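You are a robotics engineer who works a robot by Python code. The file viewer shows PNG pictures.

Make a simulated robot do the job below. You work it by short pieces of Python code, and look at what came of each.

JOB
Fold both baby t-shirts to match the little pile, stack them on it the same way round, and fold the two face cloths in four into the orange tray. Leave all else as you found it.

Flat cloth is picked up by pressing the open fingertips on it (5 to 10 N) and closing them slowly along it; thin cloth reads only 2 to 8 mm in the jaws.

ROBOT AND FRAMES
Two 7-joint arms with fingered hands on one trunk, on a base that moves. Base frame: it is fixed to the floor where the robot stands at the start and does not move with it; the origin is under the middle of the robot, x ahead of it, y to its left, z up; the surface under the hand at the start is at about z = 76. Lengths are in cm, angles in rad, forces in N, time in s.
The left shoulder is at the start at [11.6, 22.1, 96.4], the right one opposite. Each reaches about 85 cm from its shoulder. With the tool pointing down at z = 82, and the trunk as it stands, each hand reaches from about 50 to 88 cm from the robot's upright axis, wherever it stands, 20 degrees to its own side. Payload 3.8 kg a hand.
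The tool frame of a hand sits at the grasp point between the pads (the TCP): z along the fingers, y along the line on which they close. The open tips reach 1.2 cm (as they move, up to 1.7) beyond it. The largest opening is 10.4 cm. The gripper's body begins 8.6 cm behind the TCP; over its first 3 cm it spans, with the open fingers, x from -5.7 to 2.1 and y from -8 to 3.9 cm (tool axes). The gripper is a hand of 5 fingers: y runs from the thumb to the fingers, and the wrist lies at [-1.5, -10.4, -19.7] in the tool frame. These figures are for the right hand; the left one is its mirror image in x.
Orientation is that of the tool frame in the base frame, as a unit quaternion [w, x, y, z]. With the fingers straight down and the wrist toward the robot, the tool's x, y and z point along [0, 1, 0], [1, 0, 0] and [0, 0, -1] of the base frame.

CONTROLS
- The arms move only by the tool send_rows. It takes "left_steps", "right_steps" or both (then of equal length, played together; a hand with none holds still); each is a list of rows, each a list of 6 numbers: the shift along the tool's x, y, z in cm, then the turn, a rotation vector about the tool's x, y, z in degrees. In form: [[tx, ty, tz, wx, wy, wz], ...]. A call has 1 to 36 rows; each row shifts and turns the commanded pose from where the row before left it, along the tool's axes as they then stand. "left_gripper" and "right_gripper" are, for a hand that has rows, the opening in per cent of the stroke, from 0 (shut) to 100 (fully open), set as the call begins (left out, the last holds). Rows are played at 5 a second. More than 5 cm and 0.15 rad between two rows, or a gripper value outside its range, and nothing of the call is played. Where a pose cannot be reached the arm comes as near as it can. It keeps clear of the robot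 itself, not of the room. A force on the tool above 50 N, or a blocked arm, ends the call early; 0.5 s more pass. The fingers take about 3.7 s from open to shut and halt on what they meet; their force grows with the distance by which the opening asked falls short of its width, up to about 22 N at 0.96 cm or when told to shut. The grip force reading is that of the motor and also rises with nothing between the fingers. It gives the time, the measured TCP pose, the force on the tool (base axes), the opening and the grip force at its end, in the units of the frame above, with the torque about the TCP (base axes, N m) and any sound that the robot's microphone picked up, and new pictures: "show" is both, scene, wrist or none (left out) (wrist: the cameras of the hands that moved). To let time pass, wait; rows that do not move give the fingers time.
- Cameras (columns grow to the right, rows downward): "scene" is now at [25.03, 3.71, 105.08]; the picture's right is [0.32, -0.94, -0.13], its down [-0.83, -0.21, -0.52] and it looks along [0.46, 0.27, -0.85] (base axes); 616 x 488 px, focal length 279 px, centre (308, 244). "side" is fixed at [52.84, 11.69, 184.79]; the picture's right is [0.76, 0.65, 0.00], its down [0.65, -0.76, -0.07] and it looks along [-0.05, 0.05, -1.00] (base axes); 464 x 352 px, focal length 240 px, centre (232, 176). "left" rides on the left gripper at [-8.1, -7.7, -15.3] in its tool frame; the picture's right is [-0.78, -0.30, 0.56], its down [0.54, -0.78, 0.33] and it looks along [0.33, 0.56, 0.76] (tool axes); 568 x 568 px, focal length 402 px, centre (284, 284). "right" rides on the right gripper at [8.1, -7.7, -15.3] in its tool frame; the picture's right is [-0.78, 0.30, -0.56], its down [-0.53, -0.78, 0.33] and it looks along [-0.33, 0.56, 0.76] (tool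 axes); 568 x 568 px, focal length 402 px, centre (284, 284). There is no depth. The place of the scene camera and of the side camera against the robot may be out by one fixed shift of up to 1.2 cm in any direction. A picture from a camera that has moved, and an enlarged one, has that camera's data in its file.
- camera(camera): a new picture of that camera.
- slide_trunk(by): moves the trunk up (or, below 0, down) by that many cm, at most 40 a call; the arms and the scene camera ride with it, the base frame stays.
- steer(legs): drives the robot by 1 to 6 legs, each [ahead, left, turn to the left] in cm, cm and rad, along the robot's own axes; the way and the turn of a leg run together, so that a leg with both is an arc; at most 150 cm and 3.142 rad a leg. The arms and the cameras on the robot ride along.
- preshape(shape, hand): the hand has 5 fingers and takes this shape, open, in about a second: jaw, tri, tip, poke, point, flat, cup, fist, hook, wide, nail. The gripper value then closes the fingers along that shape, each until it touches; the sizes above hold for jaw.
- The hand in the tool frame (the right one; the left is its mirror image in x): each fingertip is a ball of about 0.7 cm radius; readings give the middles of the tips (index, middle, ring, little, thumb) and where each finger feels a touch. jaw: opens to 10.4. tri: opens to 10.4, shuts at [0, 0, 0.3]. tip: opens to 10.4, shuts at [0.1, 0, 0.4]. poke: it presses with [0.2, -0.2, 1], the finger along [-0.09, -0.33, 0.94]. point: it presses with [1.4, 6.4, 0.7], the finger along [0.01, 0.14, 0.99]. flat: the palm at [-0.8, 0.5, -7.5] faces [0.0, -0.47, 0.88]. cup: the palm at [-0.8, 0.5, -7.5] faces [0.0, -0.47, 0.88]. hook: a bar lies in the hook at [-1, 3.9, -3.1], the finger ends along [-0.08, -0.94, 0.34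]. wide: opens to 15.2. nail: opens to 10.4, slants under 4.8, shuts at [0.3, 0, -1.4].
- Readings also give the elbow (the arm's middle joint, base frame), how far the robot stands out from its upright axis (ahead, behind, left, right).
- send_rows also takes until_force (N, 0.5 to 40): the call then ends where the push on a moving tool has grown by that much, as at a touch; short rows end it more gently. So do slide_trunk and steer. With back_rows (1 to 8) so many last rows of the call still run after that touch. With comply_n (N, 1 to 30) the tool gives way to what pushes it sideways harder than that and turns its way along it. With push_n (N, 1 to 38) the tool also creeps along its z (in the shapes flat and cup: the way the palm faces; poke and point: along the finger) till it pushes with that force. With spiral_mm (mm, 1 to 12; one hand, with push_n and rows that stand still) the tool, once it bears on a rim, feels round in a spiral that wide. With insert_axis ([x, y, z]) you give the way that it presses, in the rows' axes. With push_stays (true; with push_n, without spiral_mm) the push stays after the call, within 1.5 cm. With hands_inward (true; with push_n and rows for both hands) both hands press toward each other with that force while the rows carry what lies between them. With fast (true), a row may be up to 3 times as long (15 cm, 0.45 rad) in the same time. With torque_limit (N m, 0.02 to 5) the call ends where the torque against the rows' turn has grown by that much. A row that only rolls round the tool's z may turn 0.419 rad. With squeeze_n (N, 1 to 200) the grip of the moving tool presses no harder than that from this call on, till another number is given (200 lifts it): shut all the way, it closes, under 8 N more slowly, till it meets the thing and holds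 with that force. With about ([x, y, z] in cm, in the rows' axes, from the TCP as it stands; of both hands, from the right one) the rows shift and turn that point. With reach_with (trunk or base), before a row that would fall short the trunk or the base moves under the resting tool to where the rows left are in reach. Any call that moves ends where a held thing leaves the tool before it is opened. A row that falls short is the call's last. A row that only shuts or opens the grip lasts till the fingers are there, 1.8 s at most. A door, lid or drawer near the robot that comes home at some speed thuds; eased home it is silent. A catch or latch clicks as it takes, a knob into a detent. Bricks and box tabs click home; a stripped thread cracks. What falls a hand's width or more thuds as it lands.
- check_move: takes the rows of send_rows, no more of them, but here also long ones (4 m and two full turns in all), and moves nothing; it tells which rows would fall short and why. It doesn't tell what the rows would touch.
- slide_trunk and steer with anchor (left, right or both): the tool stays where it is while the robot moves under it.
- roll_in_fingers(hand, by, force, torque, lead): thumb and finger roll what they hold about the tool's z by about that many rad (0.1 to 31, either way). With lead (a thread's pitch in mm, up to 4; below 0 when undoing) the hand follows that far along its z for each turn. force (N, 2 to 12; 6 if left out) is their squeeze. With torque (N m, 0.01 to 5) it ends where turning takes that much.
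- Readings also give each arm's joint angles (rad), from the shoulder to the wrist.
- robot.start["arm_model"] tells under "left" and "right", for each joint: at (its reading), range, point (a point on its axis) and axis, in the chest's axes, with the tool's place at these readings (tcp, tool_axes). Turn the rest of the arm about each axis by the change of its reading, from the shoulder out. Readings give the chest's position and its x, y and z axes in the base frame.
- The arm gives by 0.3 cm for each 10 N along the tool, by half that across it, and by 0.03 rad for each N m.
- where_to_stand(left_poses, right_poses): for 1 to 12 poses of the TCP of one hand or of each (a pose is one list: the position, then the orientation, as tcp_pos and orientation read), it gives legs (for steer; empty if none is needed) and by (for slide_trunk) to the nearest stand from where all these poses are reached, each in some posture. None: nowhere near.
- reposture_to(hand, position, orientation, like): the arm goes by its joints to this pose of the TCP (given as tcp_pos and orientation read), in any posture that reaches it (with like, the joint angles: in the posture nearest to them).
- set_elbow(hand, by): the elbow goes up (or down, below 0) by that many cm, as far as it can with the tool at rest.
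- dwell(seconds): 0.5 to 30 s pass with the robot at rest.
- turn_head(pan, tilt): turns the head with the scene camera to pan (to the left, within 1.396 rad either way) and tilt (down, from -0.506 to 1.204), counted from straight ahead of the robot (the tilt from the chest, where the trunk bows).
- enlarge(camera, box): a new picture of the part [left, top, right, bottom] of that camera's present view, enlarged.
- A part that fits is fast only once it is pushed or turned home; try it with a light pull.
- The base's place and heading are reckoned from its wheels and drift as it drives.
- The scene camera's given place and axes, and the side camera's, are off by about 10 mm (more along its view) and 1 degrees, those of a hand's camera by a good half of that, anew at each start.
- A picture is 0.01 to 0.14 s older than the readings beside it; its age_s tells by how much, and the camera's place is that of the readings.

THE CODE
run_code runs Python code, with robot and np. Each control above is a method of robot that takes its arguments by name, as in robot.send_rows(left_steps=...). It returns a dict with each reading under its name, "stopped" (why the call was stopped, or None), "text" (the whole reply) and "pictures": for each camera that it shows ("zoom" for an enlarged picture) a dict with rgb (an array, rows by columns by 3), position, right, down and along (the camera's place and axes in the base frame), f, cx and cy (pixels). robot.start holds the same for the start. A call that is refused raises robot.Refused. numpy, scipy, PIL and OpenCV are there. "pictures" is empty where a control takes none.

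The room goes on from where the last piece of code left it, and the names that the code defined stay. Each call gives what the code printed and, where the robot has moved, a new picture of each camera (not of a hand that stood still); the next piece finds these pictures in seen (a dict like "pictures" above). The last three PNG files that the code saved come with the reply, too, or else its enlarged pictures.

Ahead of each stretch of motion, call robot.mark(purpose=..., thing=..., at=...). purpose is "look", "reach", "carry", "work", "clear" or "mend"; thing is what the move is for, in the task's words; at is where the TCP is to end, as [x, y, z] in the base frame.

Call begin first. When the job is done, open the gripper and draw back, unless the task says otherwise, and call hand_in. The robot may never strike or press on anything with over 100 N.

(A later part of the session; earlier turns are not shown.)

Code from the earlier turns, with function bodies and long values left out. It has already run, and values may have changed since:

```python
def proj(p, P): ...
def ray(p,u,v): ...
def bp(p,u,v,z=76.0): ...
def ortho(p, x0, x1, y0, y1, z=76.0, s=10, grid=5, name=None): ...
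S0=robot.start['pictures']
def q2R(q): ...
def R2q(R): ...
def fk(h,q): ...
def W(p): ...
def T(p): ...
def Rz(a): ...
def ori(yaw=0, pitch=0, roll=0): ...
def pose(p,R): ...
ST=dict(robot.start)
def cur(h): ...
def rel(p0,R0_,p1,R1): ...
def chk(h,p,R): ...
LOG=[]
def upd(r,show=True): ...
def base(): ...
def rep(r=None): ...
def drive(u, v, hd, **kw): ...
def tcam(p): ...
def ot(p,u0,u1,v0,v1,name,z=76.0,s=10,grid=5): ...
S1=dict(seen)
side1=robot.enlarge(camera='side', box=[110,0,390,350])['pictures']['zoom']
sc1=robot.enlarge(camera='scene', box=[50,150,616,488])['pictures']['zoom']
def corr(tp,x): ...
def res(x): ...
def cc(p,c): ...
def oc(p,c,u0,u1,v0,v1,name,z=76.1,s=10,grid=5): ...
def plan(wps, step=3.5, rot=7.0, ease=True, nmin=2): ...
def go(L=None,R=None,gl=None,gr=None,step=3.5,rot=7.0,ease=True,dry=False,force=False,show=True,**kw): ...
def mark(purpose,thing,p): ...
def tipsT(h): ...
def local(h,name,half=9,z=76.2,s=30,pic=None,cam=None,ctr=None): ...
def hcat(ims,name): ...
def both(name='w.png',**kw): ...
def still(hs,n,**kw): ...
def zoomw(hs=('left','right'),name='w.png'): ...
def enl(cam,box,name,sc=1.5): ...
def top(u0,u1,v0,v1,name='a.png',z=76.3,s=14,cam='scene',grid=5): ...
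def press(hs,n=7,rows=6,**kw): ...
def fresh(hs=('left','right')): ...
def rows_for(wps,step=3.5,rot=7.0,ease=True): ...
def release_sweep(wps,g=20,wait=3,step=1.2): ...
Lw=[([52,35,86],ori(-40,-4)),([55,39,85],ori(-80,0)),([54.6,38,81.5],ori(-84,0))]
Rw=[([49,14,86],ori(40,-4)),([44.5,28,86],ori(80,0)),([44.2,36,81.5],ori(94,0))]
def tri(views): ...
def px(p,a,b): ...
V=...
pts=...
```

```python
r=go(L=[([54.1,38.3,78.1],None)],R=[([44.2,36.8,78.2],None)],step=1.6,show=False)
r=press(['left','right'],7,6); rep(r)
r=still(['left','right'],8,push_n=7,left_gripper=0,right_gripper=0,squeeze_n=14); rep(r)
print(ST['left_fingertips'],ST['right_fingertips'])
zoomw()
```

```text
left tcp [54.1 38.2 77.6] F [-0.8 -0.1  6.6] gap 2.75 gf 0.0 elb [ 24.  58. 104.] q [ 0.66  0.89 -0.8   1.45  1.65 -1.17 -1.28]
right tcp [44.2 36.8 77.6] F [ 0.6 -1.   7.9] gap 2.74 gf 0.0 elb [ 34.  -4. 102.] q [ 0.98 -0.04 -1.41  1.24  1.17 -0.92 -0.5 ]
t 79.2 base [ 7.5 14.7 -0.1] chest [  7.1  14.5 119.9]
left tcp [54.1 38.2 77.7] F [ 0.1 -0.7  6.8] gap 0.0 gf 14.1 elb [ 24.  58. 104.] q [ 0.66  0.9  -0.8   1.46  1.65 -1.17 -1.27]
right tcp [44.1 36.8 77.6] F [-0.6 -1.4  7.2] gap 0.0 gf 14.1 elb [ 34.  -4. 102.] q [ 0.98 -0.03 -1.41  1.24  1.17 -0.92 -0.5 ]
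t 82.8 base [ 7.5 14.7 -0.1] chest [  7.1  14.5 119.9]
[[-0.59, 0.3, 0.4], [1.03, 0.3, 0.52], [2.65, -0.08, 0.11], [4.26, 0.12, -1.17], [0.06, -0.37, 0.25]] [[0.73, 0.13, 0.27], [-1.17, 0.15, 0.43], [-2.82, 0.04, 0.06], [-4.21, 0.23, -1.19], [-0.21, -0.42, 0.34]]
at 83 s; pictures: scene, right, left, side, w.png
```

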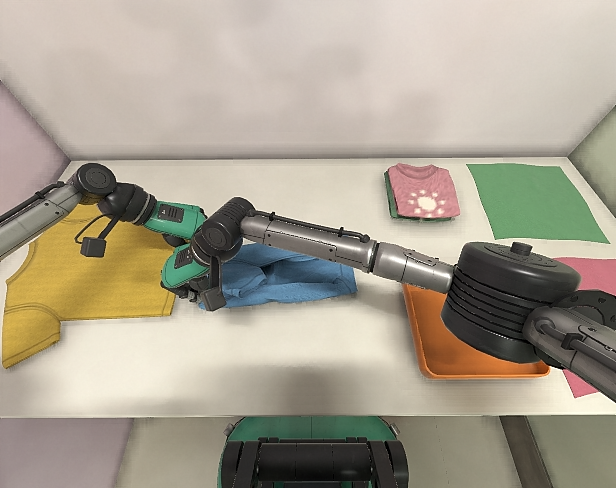

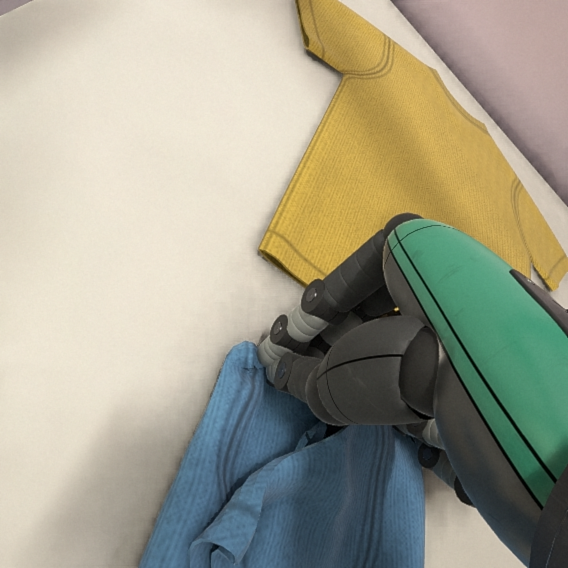

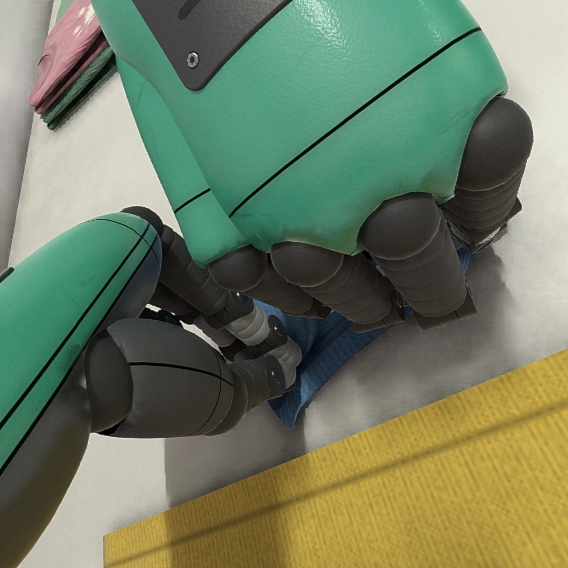

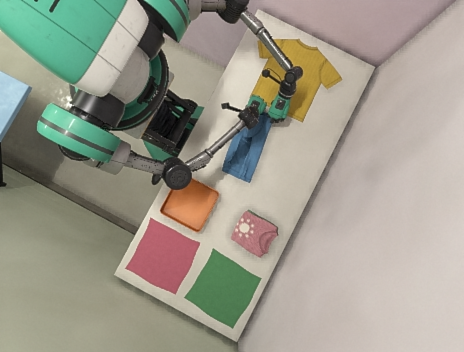

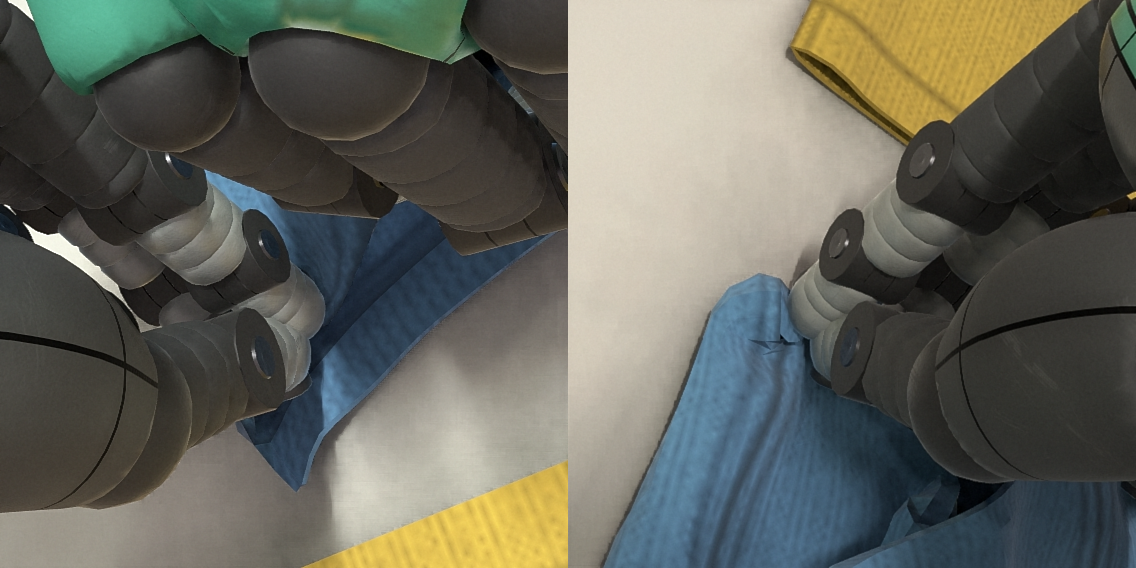

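```python
def cop(r,h):
    R=q2R(r[h+'_orientation']); F=R.T@np.array(r[h+'_ft_force']); M=R.T@np.array(r[h+'_moment'])*100
    # contact at (x,y,1.1) in the tool frame
    y=(M[0]+1.1*F[1])/F[2]; x=(1.1*F[0]-M[1])/F[2]
    return round(x,1),round(y,1),round(-F[2],1)
def tipd(r,h):
    f=np.array(r[h+'_fingertips']); return np.linalg.norm(f[:2]-f[4],axis=1).round(2)
for r in LOG:
    if 'left_ft_force' in r:
        s=[f"{h} z={r[h+'_tcp_pos'][2]} cop={cop(r,h)} gap={r[h+'_finger_gap']} d={tipd(r,h)}" for h in ('left','right') if r[h+'_ft_force'][2]>2]
        if s: print(r['t'],' | '.join(s))
print(LOG[-2]['text'])
```

```text
15.0 left z=77.49 cop=(np.float64(0.3), np.float64(1.4), np.float64(7.9)) gap=3.67 d=[5.5  5.47] | right z=77.32 cop=(np.float64(-0.0), np.float64(-3.0), np.float64(7.2)) gap=3.96 d=[5.49 5.64]
19.0 left z=77.49 cop=(np.float64(-0.9), np.float64(0.1), np.float64(7.6)) gap=0.0 d=[1.37 1.57] | right z=77.3 cop=(np.float64(0.5), np.float64(-0.4), np.float64(6.5)) gap=0.0 d=[1.18 1.49]
39.6 right z=77.55 cop=(np.float64(1.2), np.float64(1.5), np.float64(2.4)) gap=1.01 d=[2.68 2.87]
44.2 right z=77.45 cop=(np.float64(0.6), np.float64(-0.4), np.float64(6.9)) gap=0.85 d=[2.52 2.7 ]
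46.1 right z=77.41 cop=(np.float64(0.8), np.float64(0.9), np.float64(5.4)) gap=1.22 d=[2.58 2.88]
49.8 right z=77.43 cop=(np.float64(0.9), np.float64(0.1), np.float64(5.5)) gap=1.12 d=[2.6  2.83]
60.1 left z=77.47 cop=(np.float64(0.4), np.float64(-2.0), np.float64(7.8)) gap=3.02 d=[4.55 4.53] | right z=77.35 cop=(np.float64(0.5), np.float64(-2.4), np.float64(6.6)) gap=3.15 d=[4.65 4.87]
63.5 left z=77.5 cop=(np.float64(0.6), np.float64(-0.2), np.float64(7.3)) gap=0.0 d=[1.68 1.66] | right z=77.41 cop=(np.float64(0.2), np.float64(-1.1), np.float64(6.7)) gap=0.0 d=[1.47 1.58]
79.2 left z=77.64 cop=(np.float64(1.8), np.float64(0.4), np.float64(6.6)) gap=2.75 d=[4.15 4.13] | right z=77.63 cop=(np.float64(0.3), np.float64(-1.6), np.float64(7.9)) gap=2.74 d=[4.21 4.48]
82.8 left z=77.73 cop=(np.float64(1.3), np.float64(-1.1), np.float64(6.8)) gap=0.0 d=[0.95 1.21] | right z=77.62 cop=(np.float64(0.3), np.float64(-0.4), np.float64(7.2)) gap=0.0 d=[1.09 1.12]
t: 79.2
left_tcp_pos: [44.46, 49.09, 77.64]
left_orientation: [0.003, 0.987, 0.162, -0.001]
left_ft_force: [-0.8, -0.3, 6.6]
left_mean force: [-0.58, -0.6, 5.05]
left_moment: [0.01, -0.11, 0.04]
left_finger_gap: 2.75
left_grasp_force: 0.0
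left_shape: jaw
left_fingertips: [[-0.65, 1.98, 0.37], [1.11, 1.88, 0.34], [2.75, 2.13, -0.01], [4.12, 2.3, -1.18], [0.03, -2.11, 0.29]]
left_joint angles: [0.661, 0.89, -0.798, 1.454, 1.651, -1.169, -1.276]
left_elbow: [10.41, 61.8, 103.81]
right_tcp_pos: [35.13, 45.55, 77.63]
right_orientation: [-0.002, -0.144, 0.99, -0.002]
right_ft_force: [0.8, -0.8, 7.9]
right_mean force: [0.33, -0.58, 4.66]
right_moment: [-0.14, -0.02, 0.02]
right_finger_gap: 2.74
right_grasp_force: 0.0
right_shape: jaw
right_fingertips: [[0.54, 1.96, 0.34], [-1.1, 2.13, 0.37], [-2.79, 2.14, 0.06], [-4.39, 2.25, -1.13], [-0.01, -2.21, 0.28]]
right_joint angles: [0.979, -0.035, -1.414, 1.239, 1.171, -0.92, -0.503]
right_elbow: [34.11, 3.98, 101.5]
left joints allow a turn about the tool's z of: [2.094, -1.745]
right joints allow a turn about the tool's z of: [1.571, -0.698]
trunk travel left (down, up): [-27.0, 18.6]
robot x, y, heading: [4.14, 15.97, 0.218]
stands out: [53.0, 38.0, 51.0, 34.0]
chest position: [3.81, 15.69, 119.88]
chest axes: [[0.9715, 0.2189, -0.0911], [-0.2198, 0.9755, 0.0004], [0.0889, 0.0196, 0.9958]]
head pan, tilt: [0.0, 0.901]
at 83 s; pictures: none, as the robot has not moved
```

```python
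mark('mend','blue baby t-shirt (pinch the shoulders again)',[54.3,37.8,77.7])
rows=rows_for({'left':[([54.3,38,80],ori(-84,4))],'right':[([44.5,36.3,80],ori(94,-3))]},step=1.0)
r=upd(robot.send_rows(**rows),False)
print('held?',tipd(r,'left'),tipd(r,'right'))
zoomw(name='a.png'); fresh(); both(z=76.5)
```

```text
held? [0.95 1.32] [1.1  1.17]
at 84 s; pictures: scene, right, left, side, a.png, w.png
```

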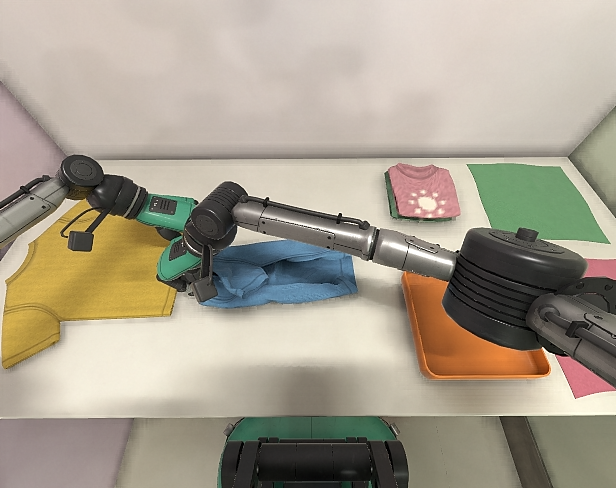

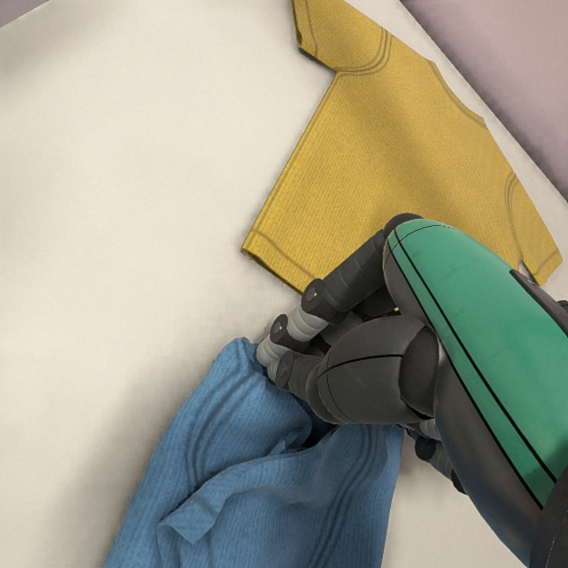

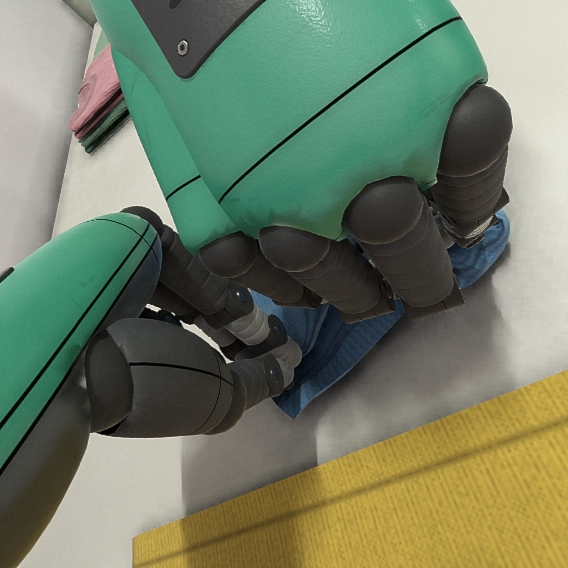

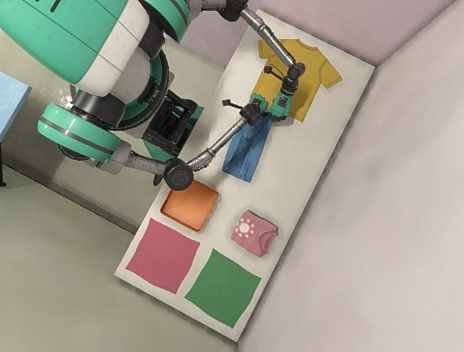

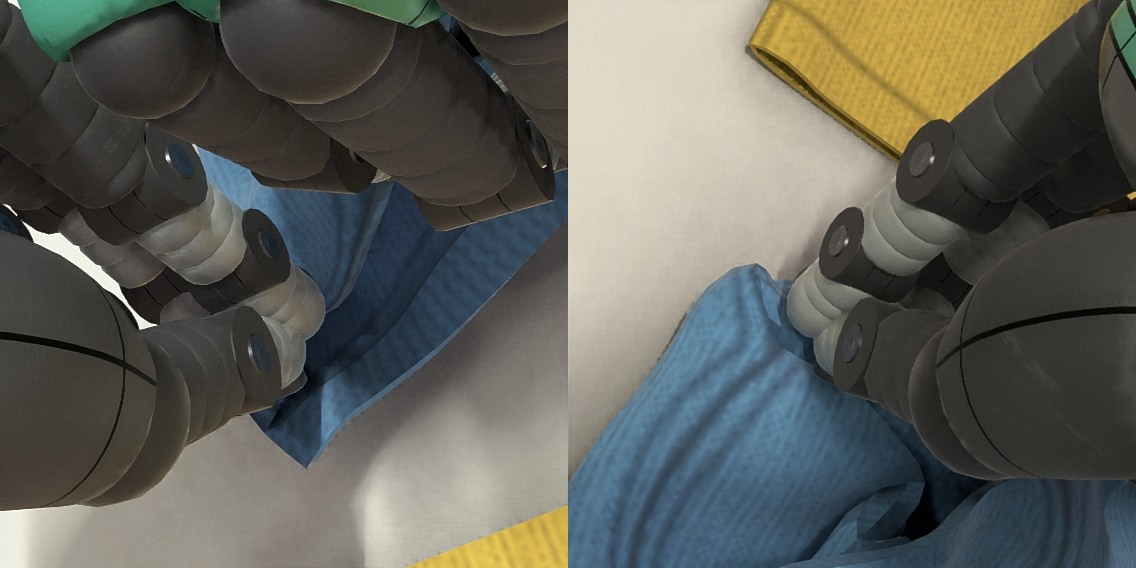

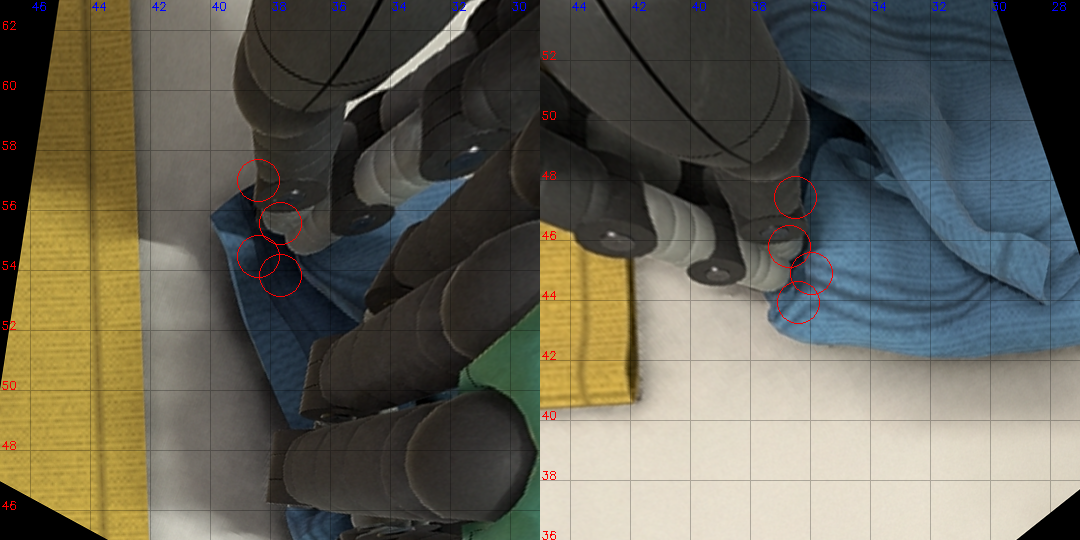

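```python
mark('work','blue baby t-shirt (fold in half)',[56.8,10,80.3])
Lw=[([54.5,35.5,85],ori(-84,0)),([55.3,28,89.5],ori(-84,-10)),([56.1,19,88.5],ori(-84,-22)),([56.7,13,84.5],ori(-84,-30)),([57.0,10.3,80.6],ori(-84,-35))]
Rw=[([44.7,34,84.5],ori(94,2)),([45.4,27,89],ori(94,10)),([46.2,18,88],ori(94,20)),([46.7,12.3,84],ori(94,27)),([46.9,9.8,80.6],ori(94,30))]
r=go(L=Lw,R=Rw,step=2.0)
top(30,80,-10,40,'a.png',s=16); top(30,80,-10,40,'b.png',s=16,cam='side')
```

```text
left tcp [57.  10.3 80.5] F [-1.1 -0.2  0.2] gap 0.0 gf 13.9 elb [ 37.  32. 107.] q [ 1.19 -0.05 -1.33  0.92  1.06 -1.46 -0.53]
right tcp [46.9  9.8 80.5] F [-0.2  0.6  0.1] gap 0.0 gf 14.6 elb [ 23. -26. 100.] q [ 0.54  0.77 -0.87  1.62  2.04 -0.98 -1.52]
t 88.6 base [ 7.5 14.7 -0.1] chest [  7.3  14.5 119.9]
at 89 s; pictures: scene, right, left, side, a.png, b.png
```

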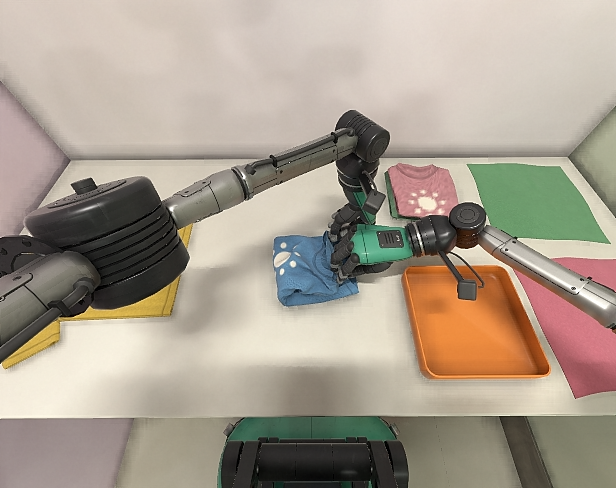

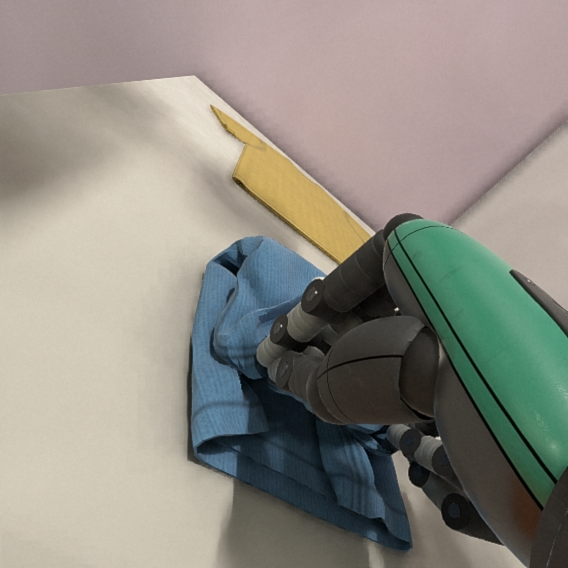

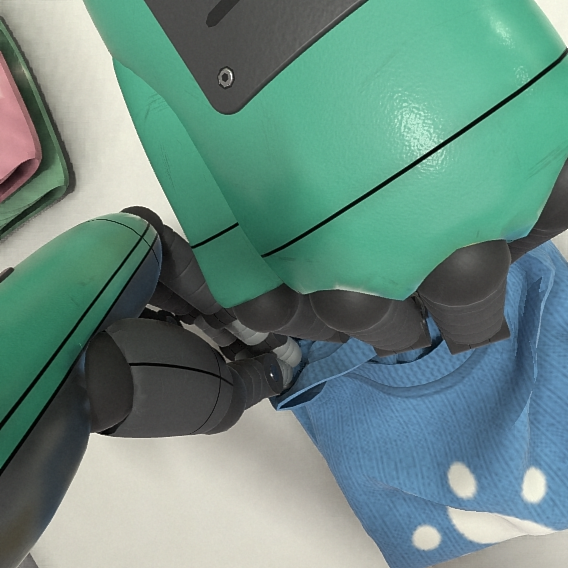

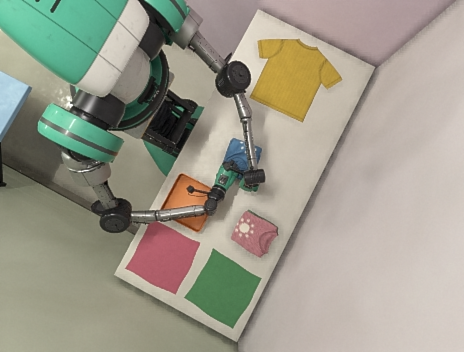

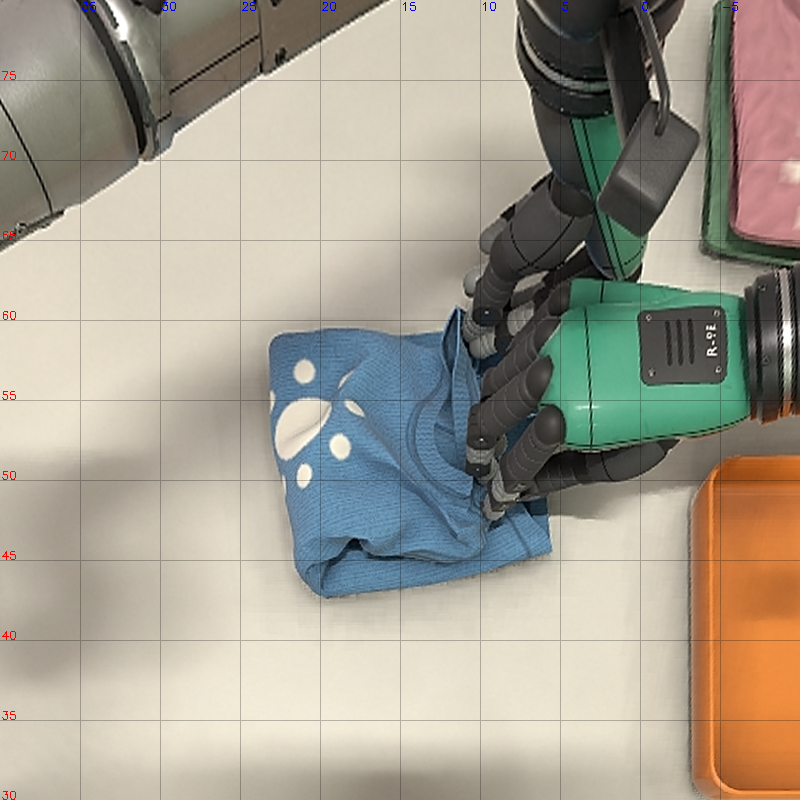

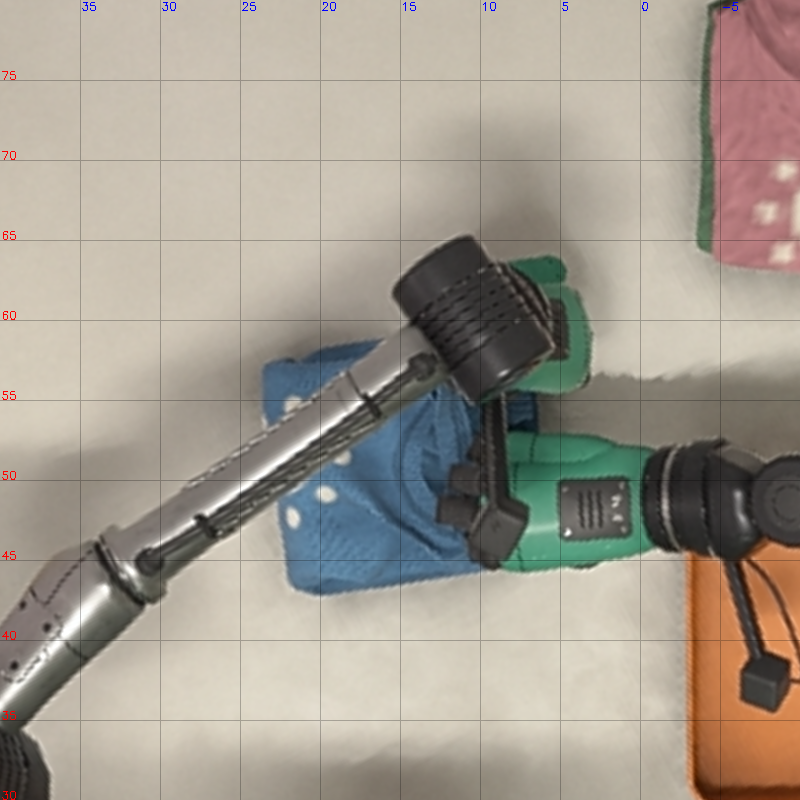

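```python
r=go(L=[([57.3,7.0,79.7],ori(-84,-38))],R=[([46.4,6.4,79.7],ori(94,32))],step=0.9)
top(30,80,-10,40,'a.png',s=16); za=enl('scene',[250,200,400,320],'b.png',1.6)
```

```text
left tcp [57.3  7.  79.7] F [-0.6  0.1  0.2] gap 0.0 gf 14.1 elb [ 37.  26. 109.] q [ 1.27 -0.26 -1.47  0.6   1.17 -1.38 -0.58]
right tcp [46.4  6.4 79.8] F [-0.1  0.4 -0.1] gap 0.0 gf 14.2 elb [ 21. -27. 100.] q [ 0.48  0.82 -0.82  1.58  2.13 -1.05 -1.62]
t 90.4 base [ 7.5 14.7 -0.1] chest [  7.3  14.5 119.9]
at 90 s; pictures: scene, right, left, side, a.png, b.png
```

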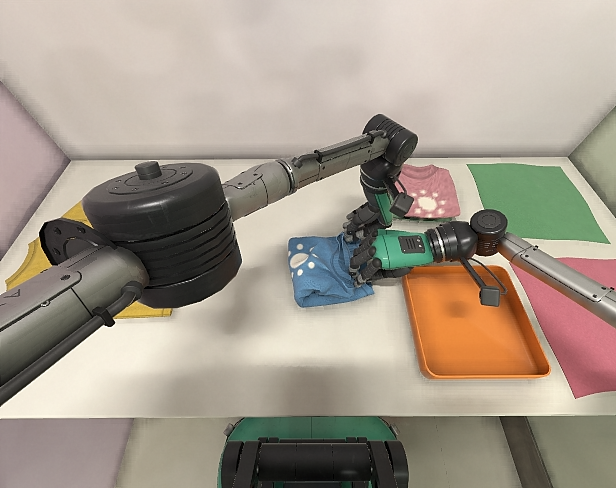

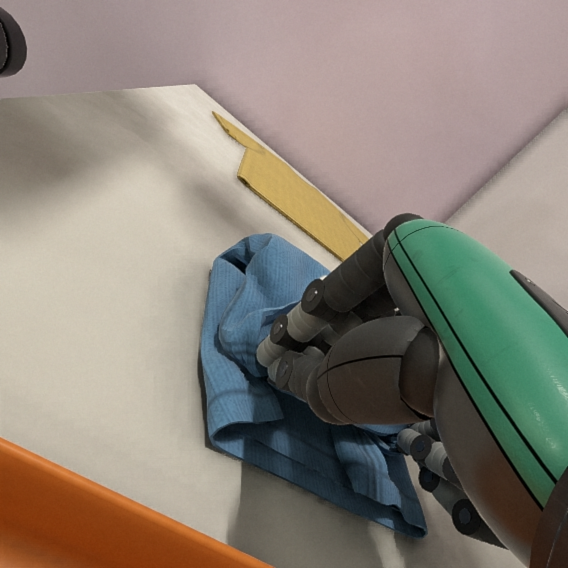

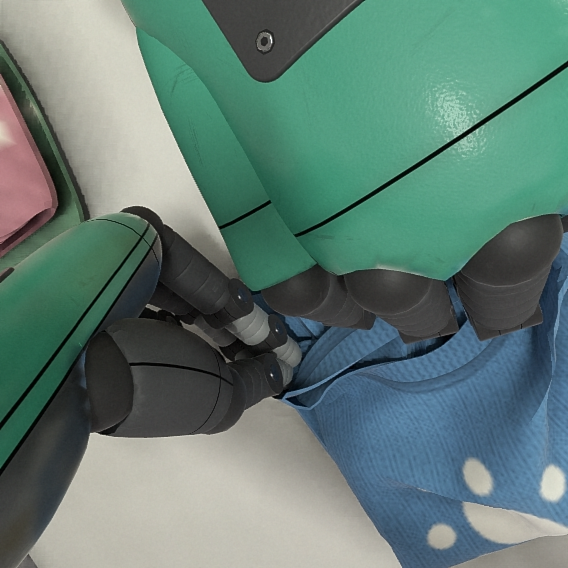

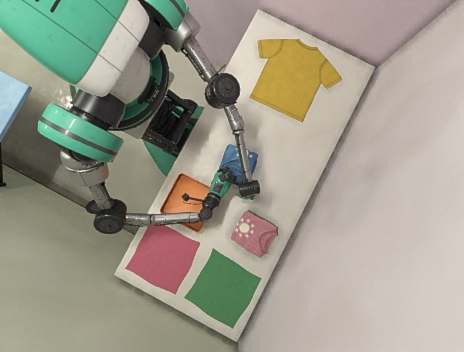

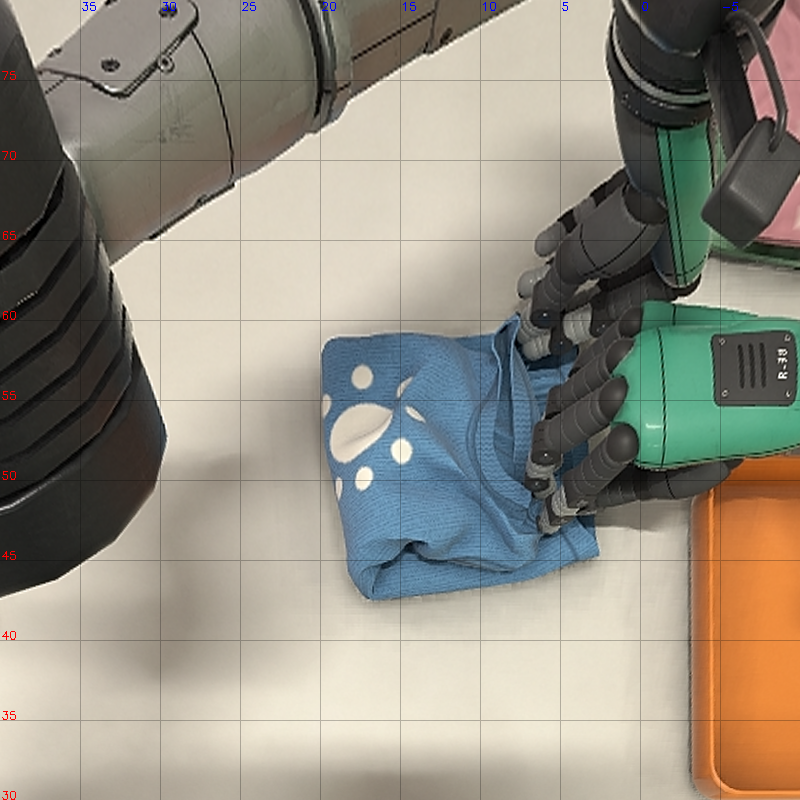

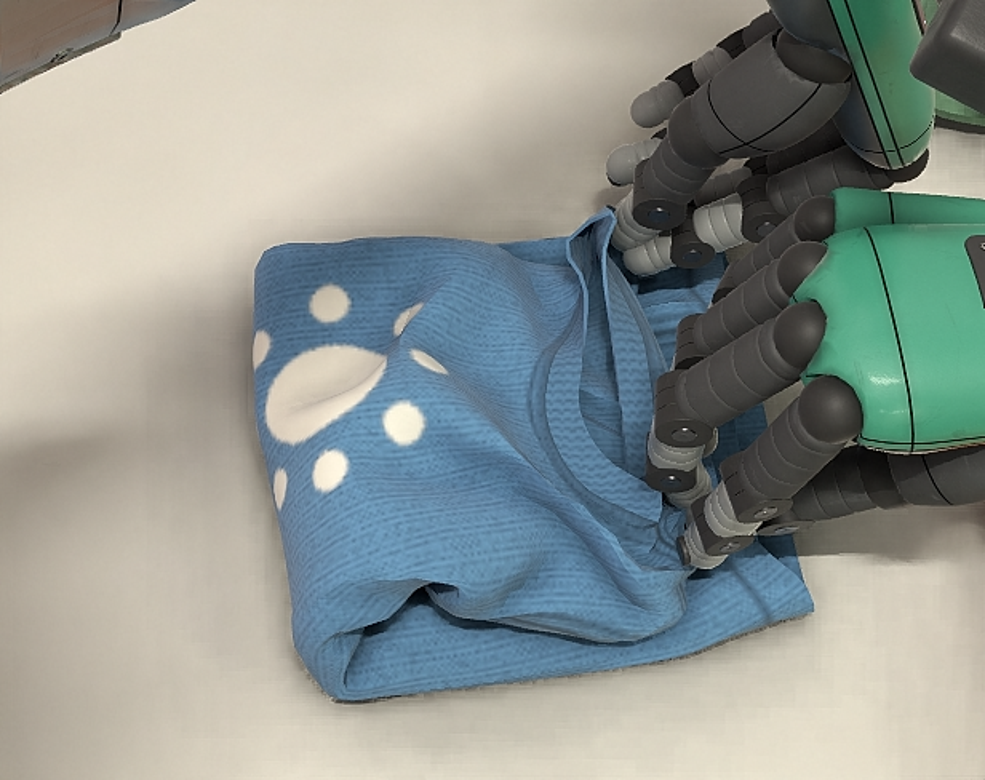

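```python
mark('clear','blue baby t-shirt (let go of the shoulders)',[57.5,8,88])
r=release_sweep({'left':[([57.3,5.5,79.9],None),([57.3,4.3,81],ori(-84,-32)),([57.3,5,84.5],ori(-84,-22)),([57.5,12,89],ori(-80,-8))],
                 'right':[([46.4,5.0,80.0],None),([46.3,3.9,81.2],ori(94,26)),([45.8,3.6,85],ori(90,16)),([44.5,4,89],ori(70,5))]},g=20,step=1.6)
top(30,80,-10,40,'a.png',s=16); za=enl('scene',[250,200,400,320],'b.png',1.6)
```

```text
left tcp [57.5 12.  89.1] F [-0.4 -0.1  0.3] gap 2.11 gf 0.0 elb [ 37.  45. 109.] q [ 1.22  0.39 -1.25  1.44  1.36 -1.2  -0.45]
right tcp [44.5  4.  89. ] F [-0.1 -0.2 -0.1] gap 2.05 gf 0.0 elb [ 21. -33. 109.] q [ 0.7   1.16 -0.94  2.23  1.36 -0.86 -0.35]
t 94.5 base [ 7.5 14.7 -0.1] chest [  7.2  14.6 120. ]
at 94 s; pictures: scene, right, left, side, a.png, b.png
```

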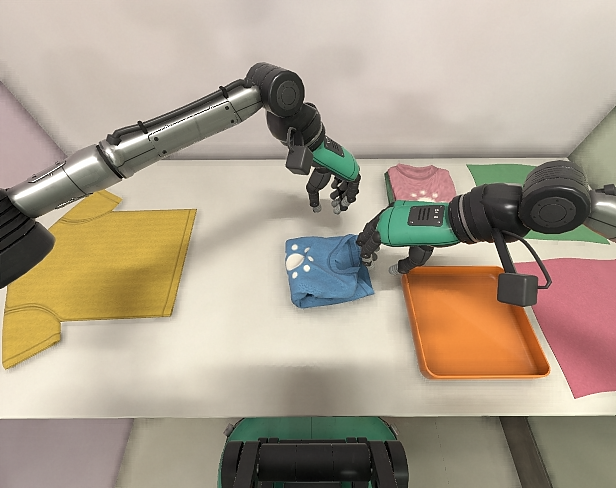

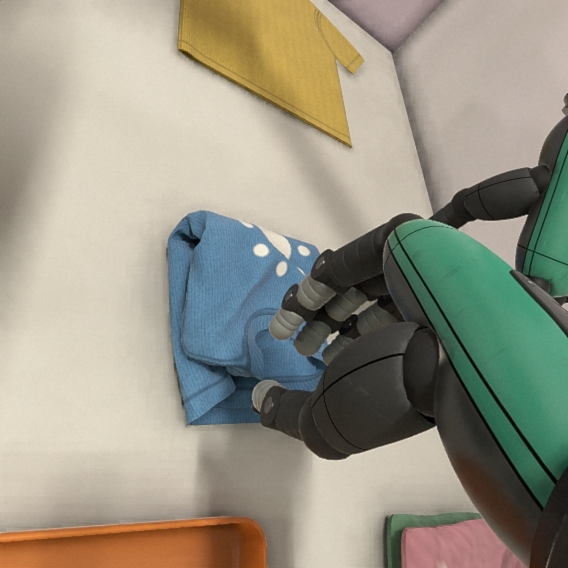

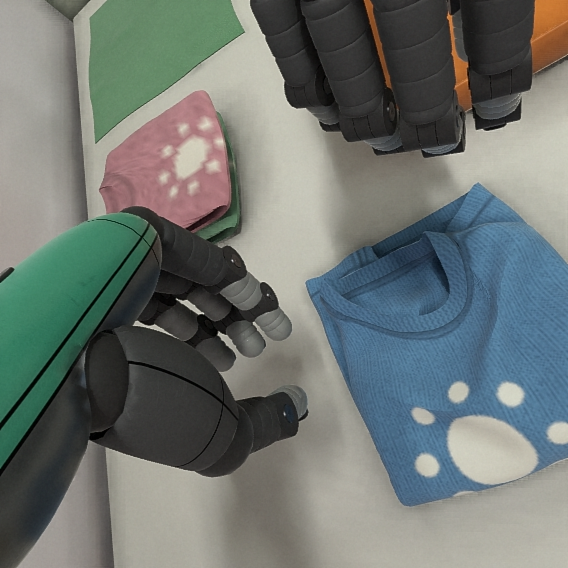

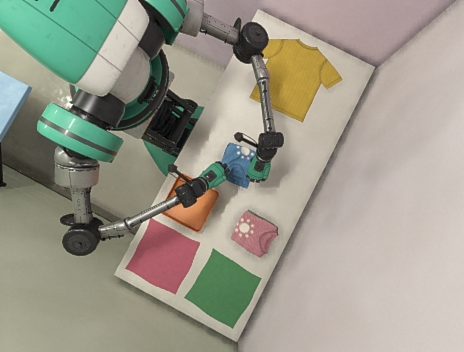

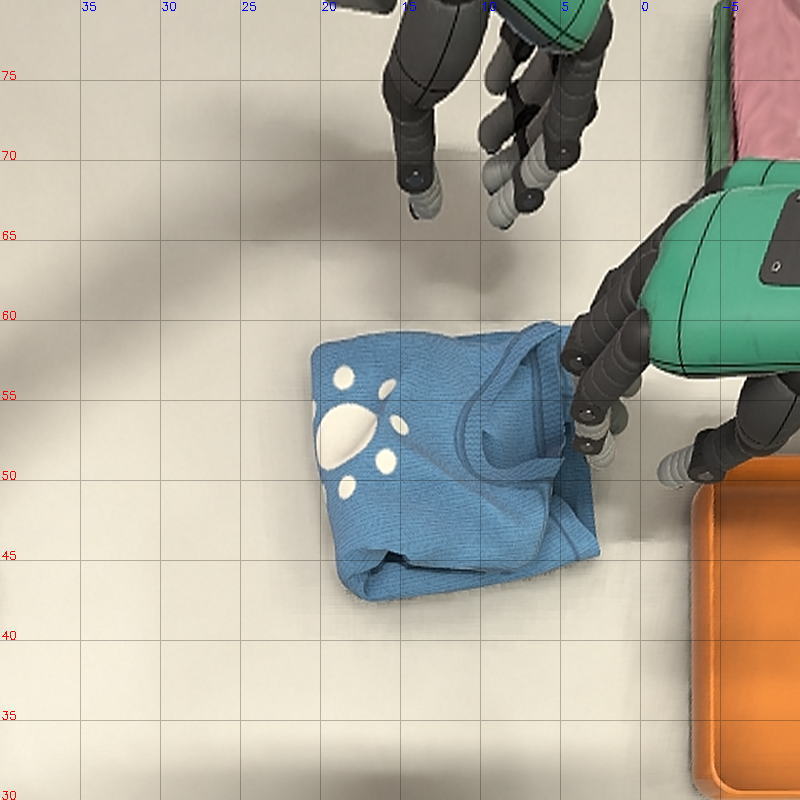

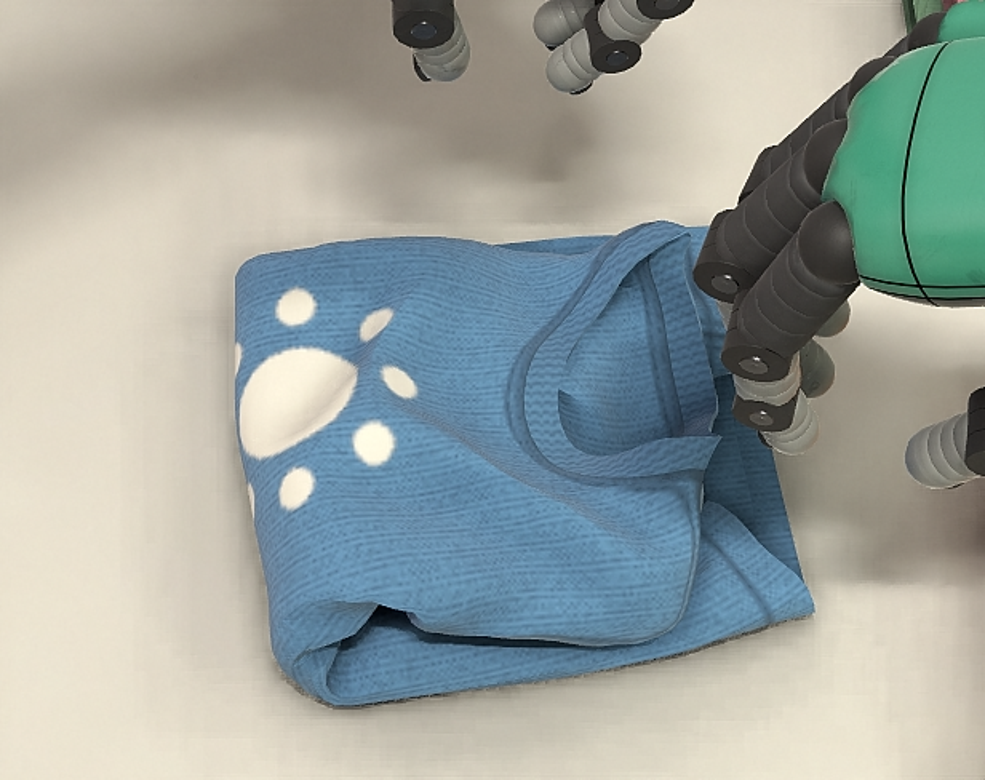

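```python
mark('reach','blue baby t-shirt (folded edge)',[50.5,16.4,78])
r=go(L=[([53,16,87],ori(-84,-3)),([50.5,16.8,82.5],ori(-84,0))],R=[([47,-4,93],ori(35,2)),([52,-12,95],ori(5,0))],gl=26)
fresh(['left']); local('left','w.png',z=78.5,half=11,s=26)
za=enl('scene',[250,200,400,320],'b.png',1.3)
```

```text
left tcp [50.5 16.8 82.5] F [-0.6 -0.6  0.5] gap 2.66 gf 0.0 elb [ 30.  53. 105.] q [ 0.96  0.68 -1.22  1.75  1.38 -0.99 -0.6 ]
right tcp [ 52. -12.  95.] F [ 0.1 -0.1  0.1] gap 2.05 gf 0.0 elb [ 17. -36. 116.] q [ 0.72  1.41 -0.75  2.28  0.93 -1.1   0.84]
t 97.2 base [ 7.5 14.7 -0.1] chest [  7.2  14.5 120. ]
at 97 s; pictures: scene, right, left, side, w.png, b.png
```

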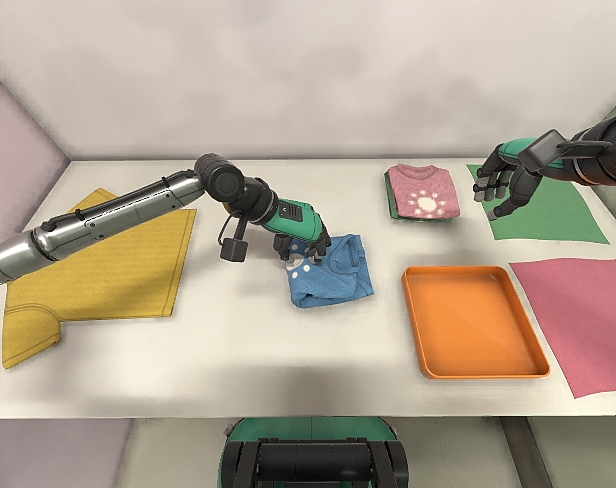

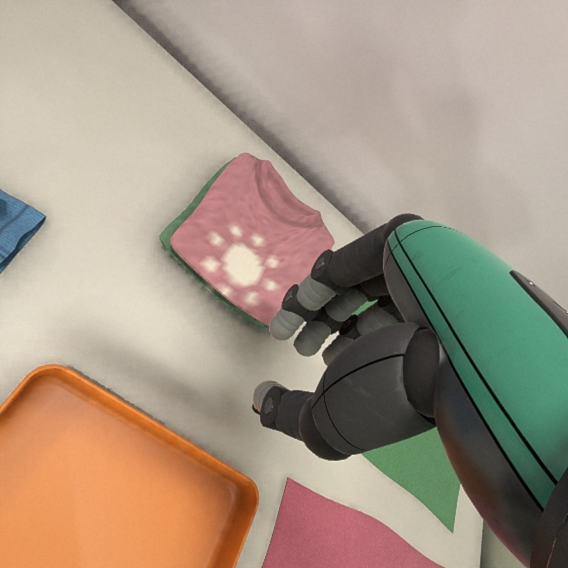

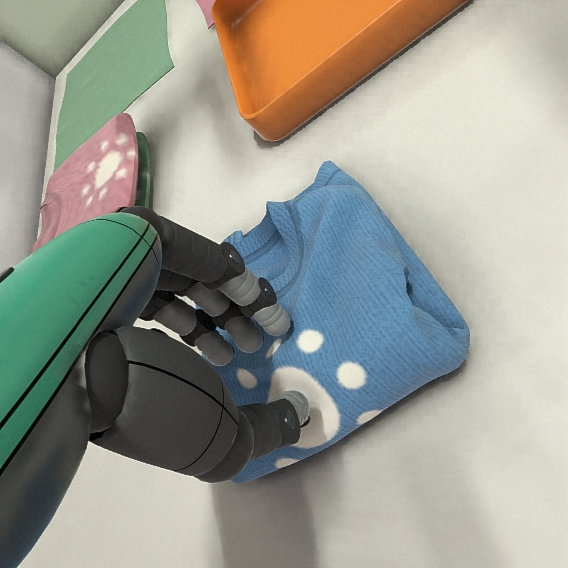

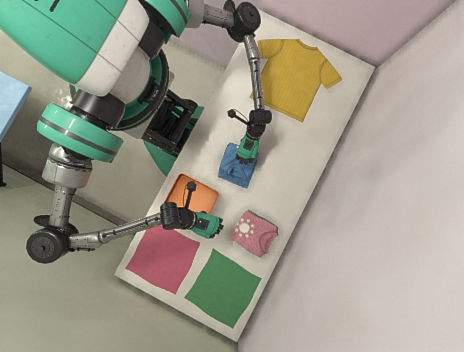

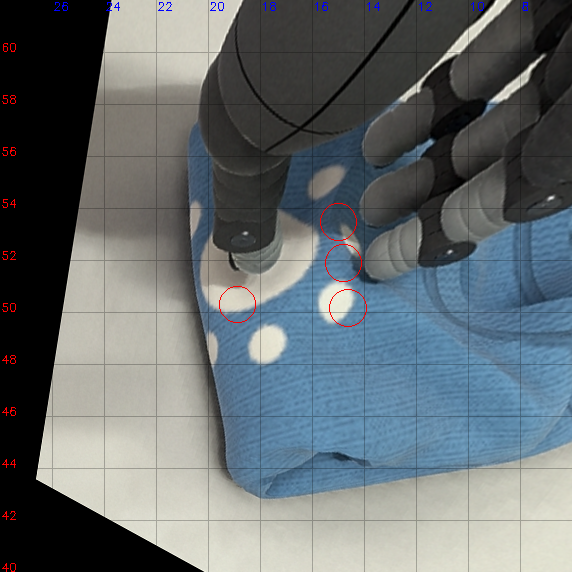

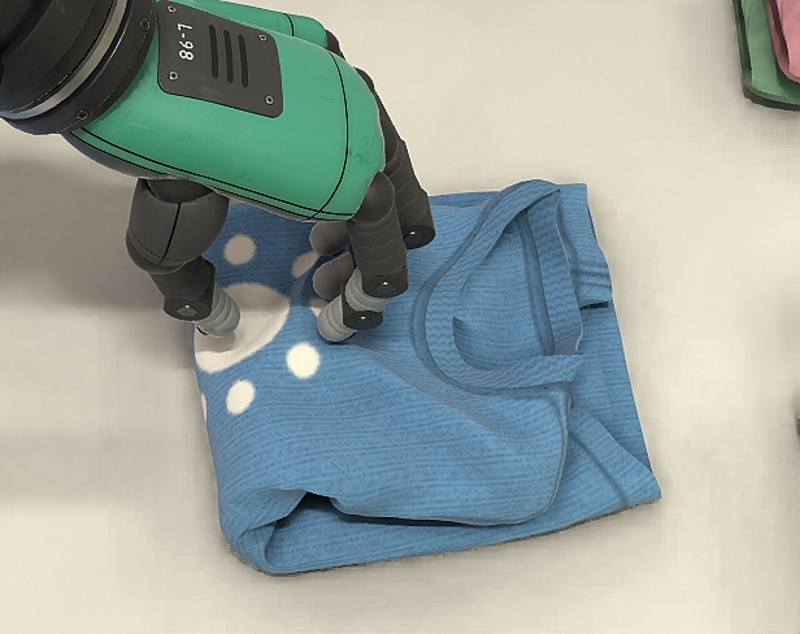

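```python
r=go(L=[([50.6,17.3,80.6],None),([50.8,16.2,78.8],None)],step=1.0,show=False)
r=press(['left'],8,6); rep(r); print(cop(r,'left'))
za=enl('scene',[250,200,400,320],'a.png',1.3)
r=still(['left'],8,push_n=8,left_gripper=0,squeeze_n=14); rep(r); print(tipd(r,'left'),cop(r,'left'))
za=enl('scene',[250,200,400,320],'b.png',1.3); zoomw(['left'])
```

```text
left tcp [50.8 16.2 78. ] F [-0.5  0.4  4.6] gap 2.83 gf 0.0 elb [ 30.  52. 103.] q [ 0.91  0.62 -1.24  1.64  1.36 -0.92 -0.68]
right tcp [ 51.9 -12.   95. ] F [ 0.1 -0.2 -0.3] gap 2.05 gf 0.1 elb [ 17. -36. 116.] q [ 0.72  1.41 -0.75  2.28  0.93 -1.1   0.84]
t 100.3 base [ 7.5 14.7 -0.1] chest [  7.2  14.6 120. ]
(np.float64(1.6), np.float64(1.8), np.float64(4.6))
left tcp [50.9 16.1 78. ] F [-0.4 -1.2  8.1] gap 0.0 gf 14.0 elb [ 30.  51. 103.] q [ 0.9   0.62 -1.24  1.63  1.36 -0.92 -0.68]
right tcp [ 51.9 -12.   95. ] F [ 0.1 -0.2 -0.3] gap 2.05 gf 0.1 elb [ 17. -36. 116.] q [ 0.72  1.41 -0.75  2.28  0.93 -1.1   0.84]
t 103.7 base [ 7.5 14.7 -0.1] chest [  7.2  14.5 120. ]
[1.76 1.73] (np.float64(1.1), np.float64(0.6), np.float64(8.1))
at 104 s; pictures: scene, left, side, a.png, b.png, w.png
```

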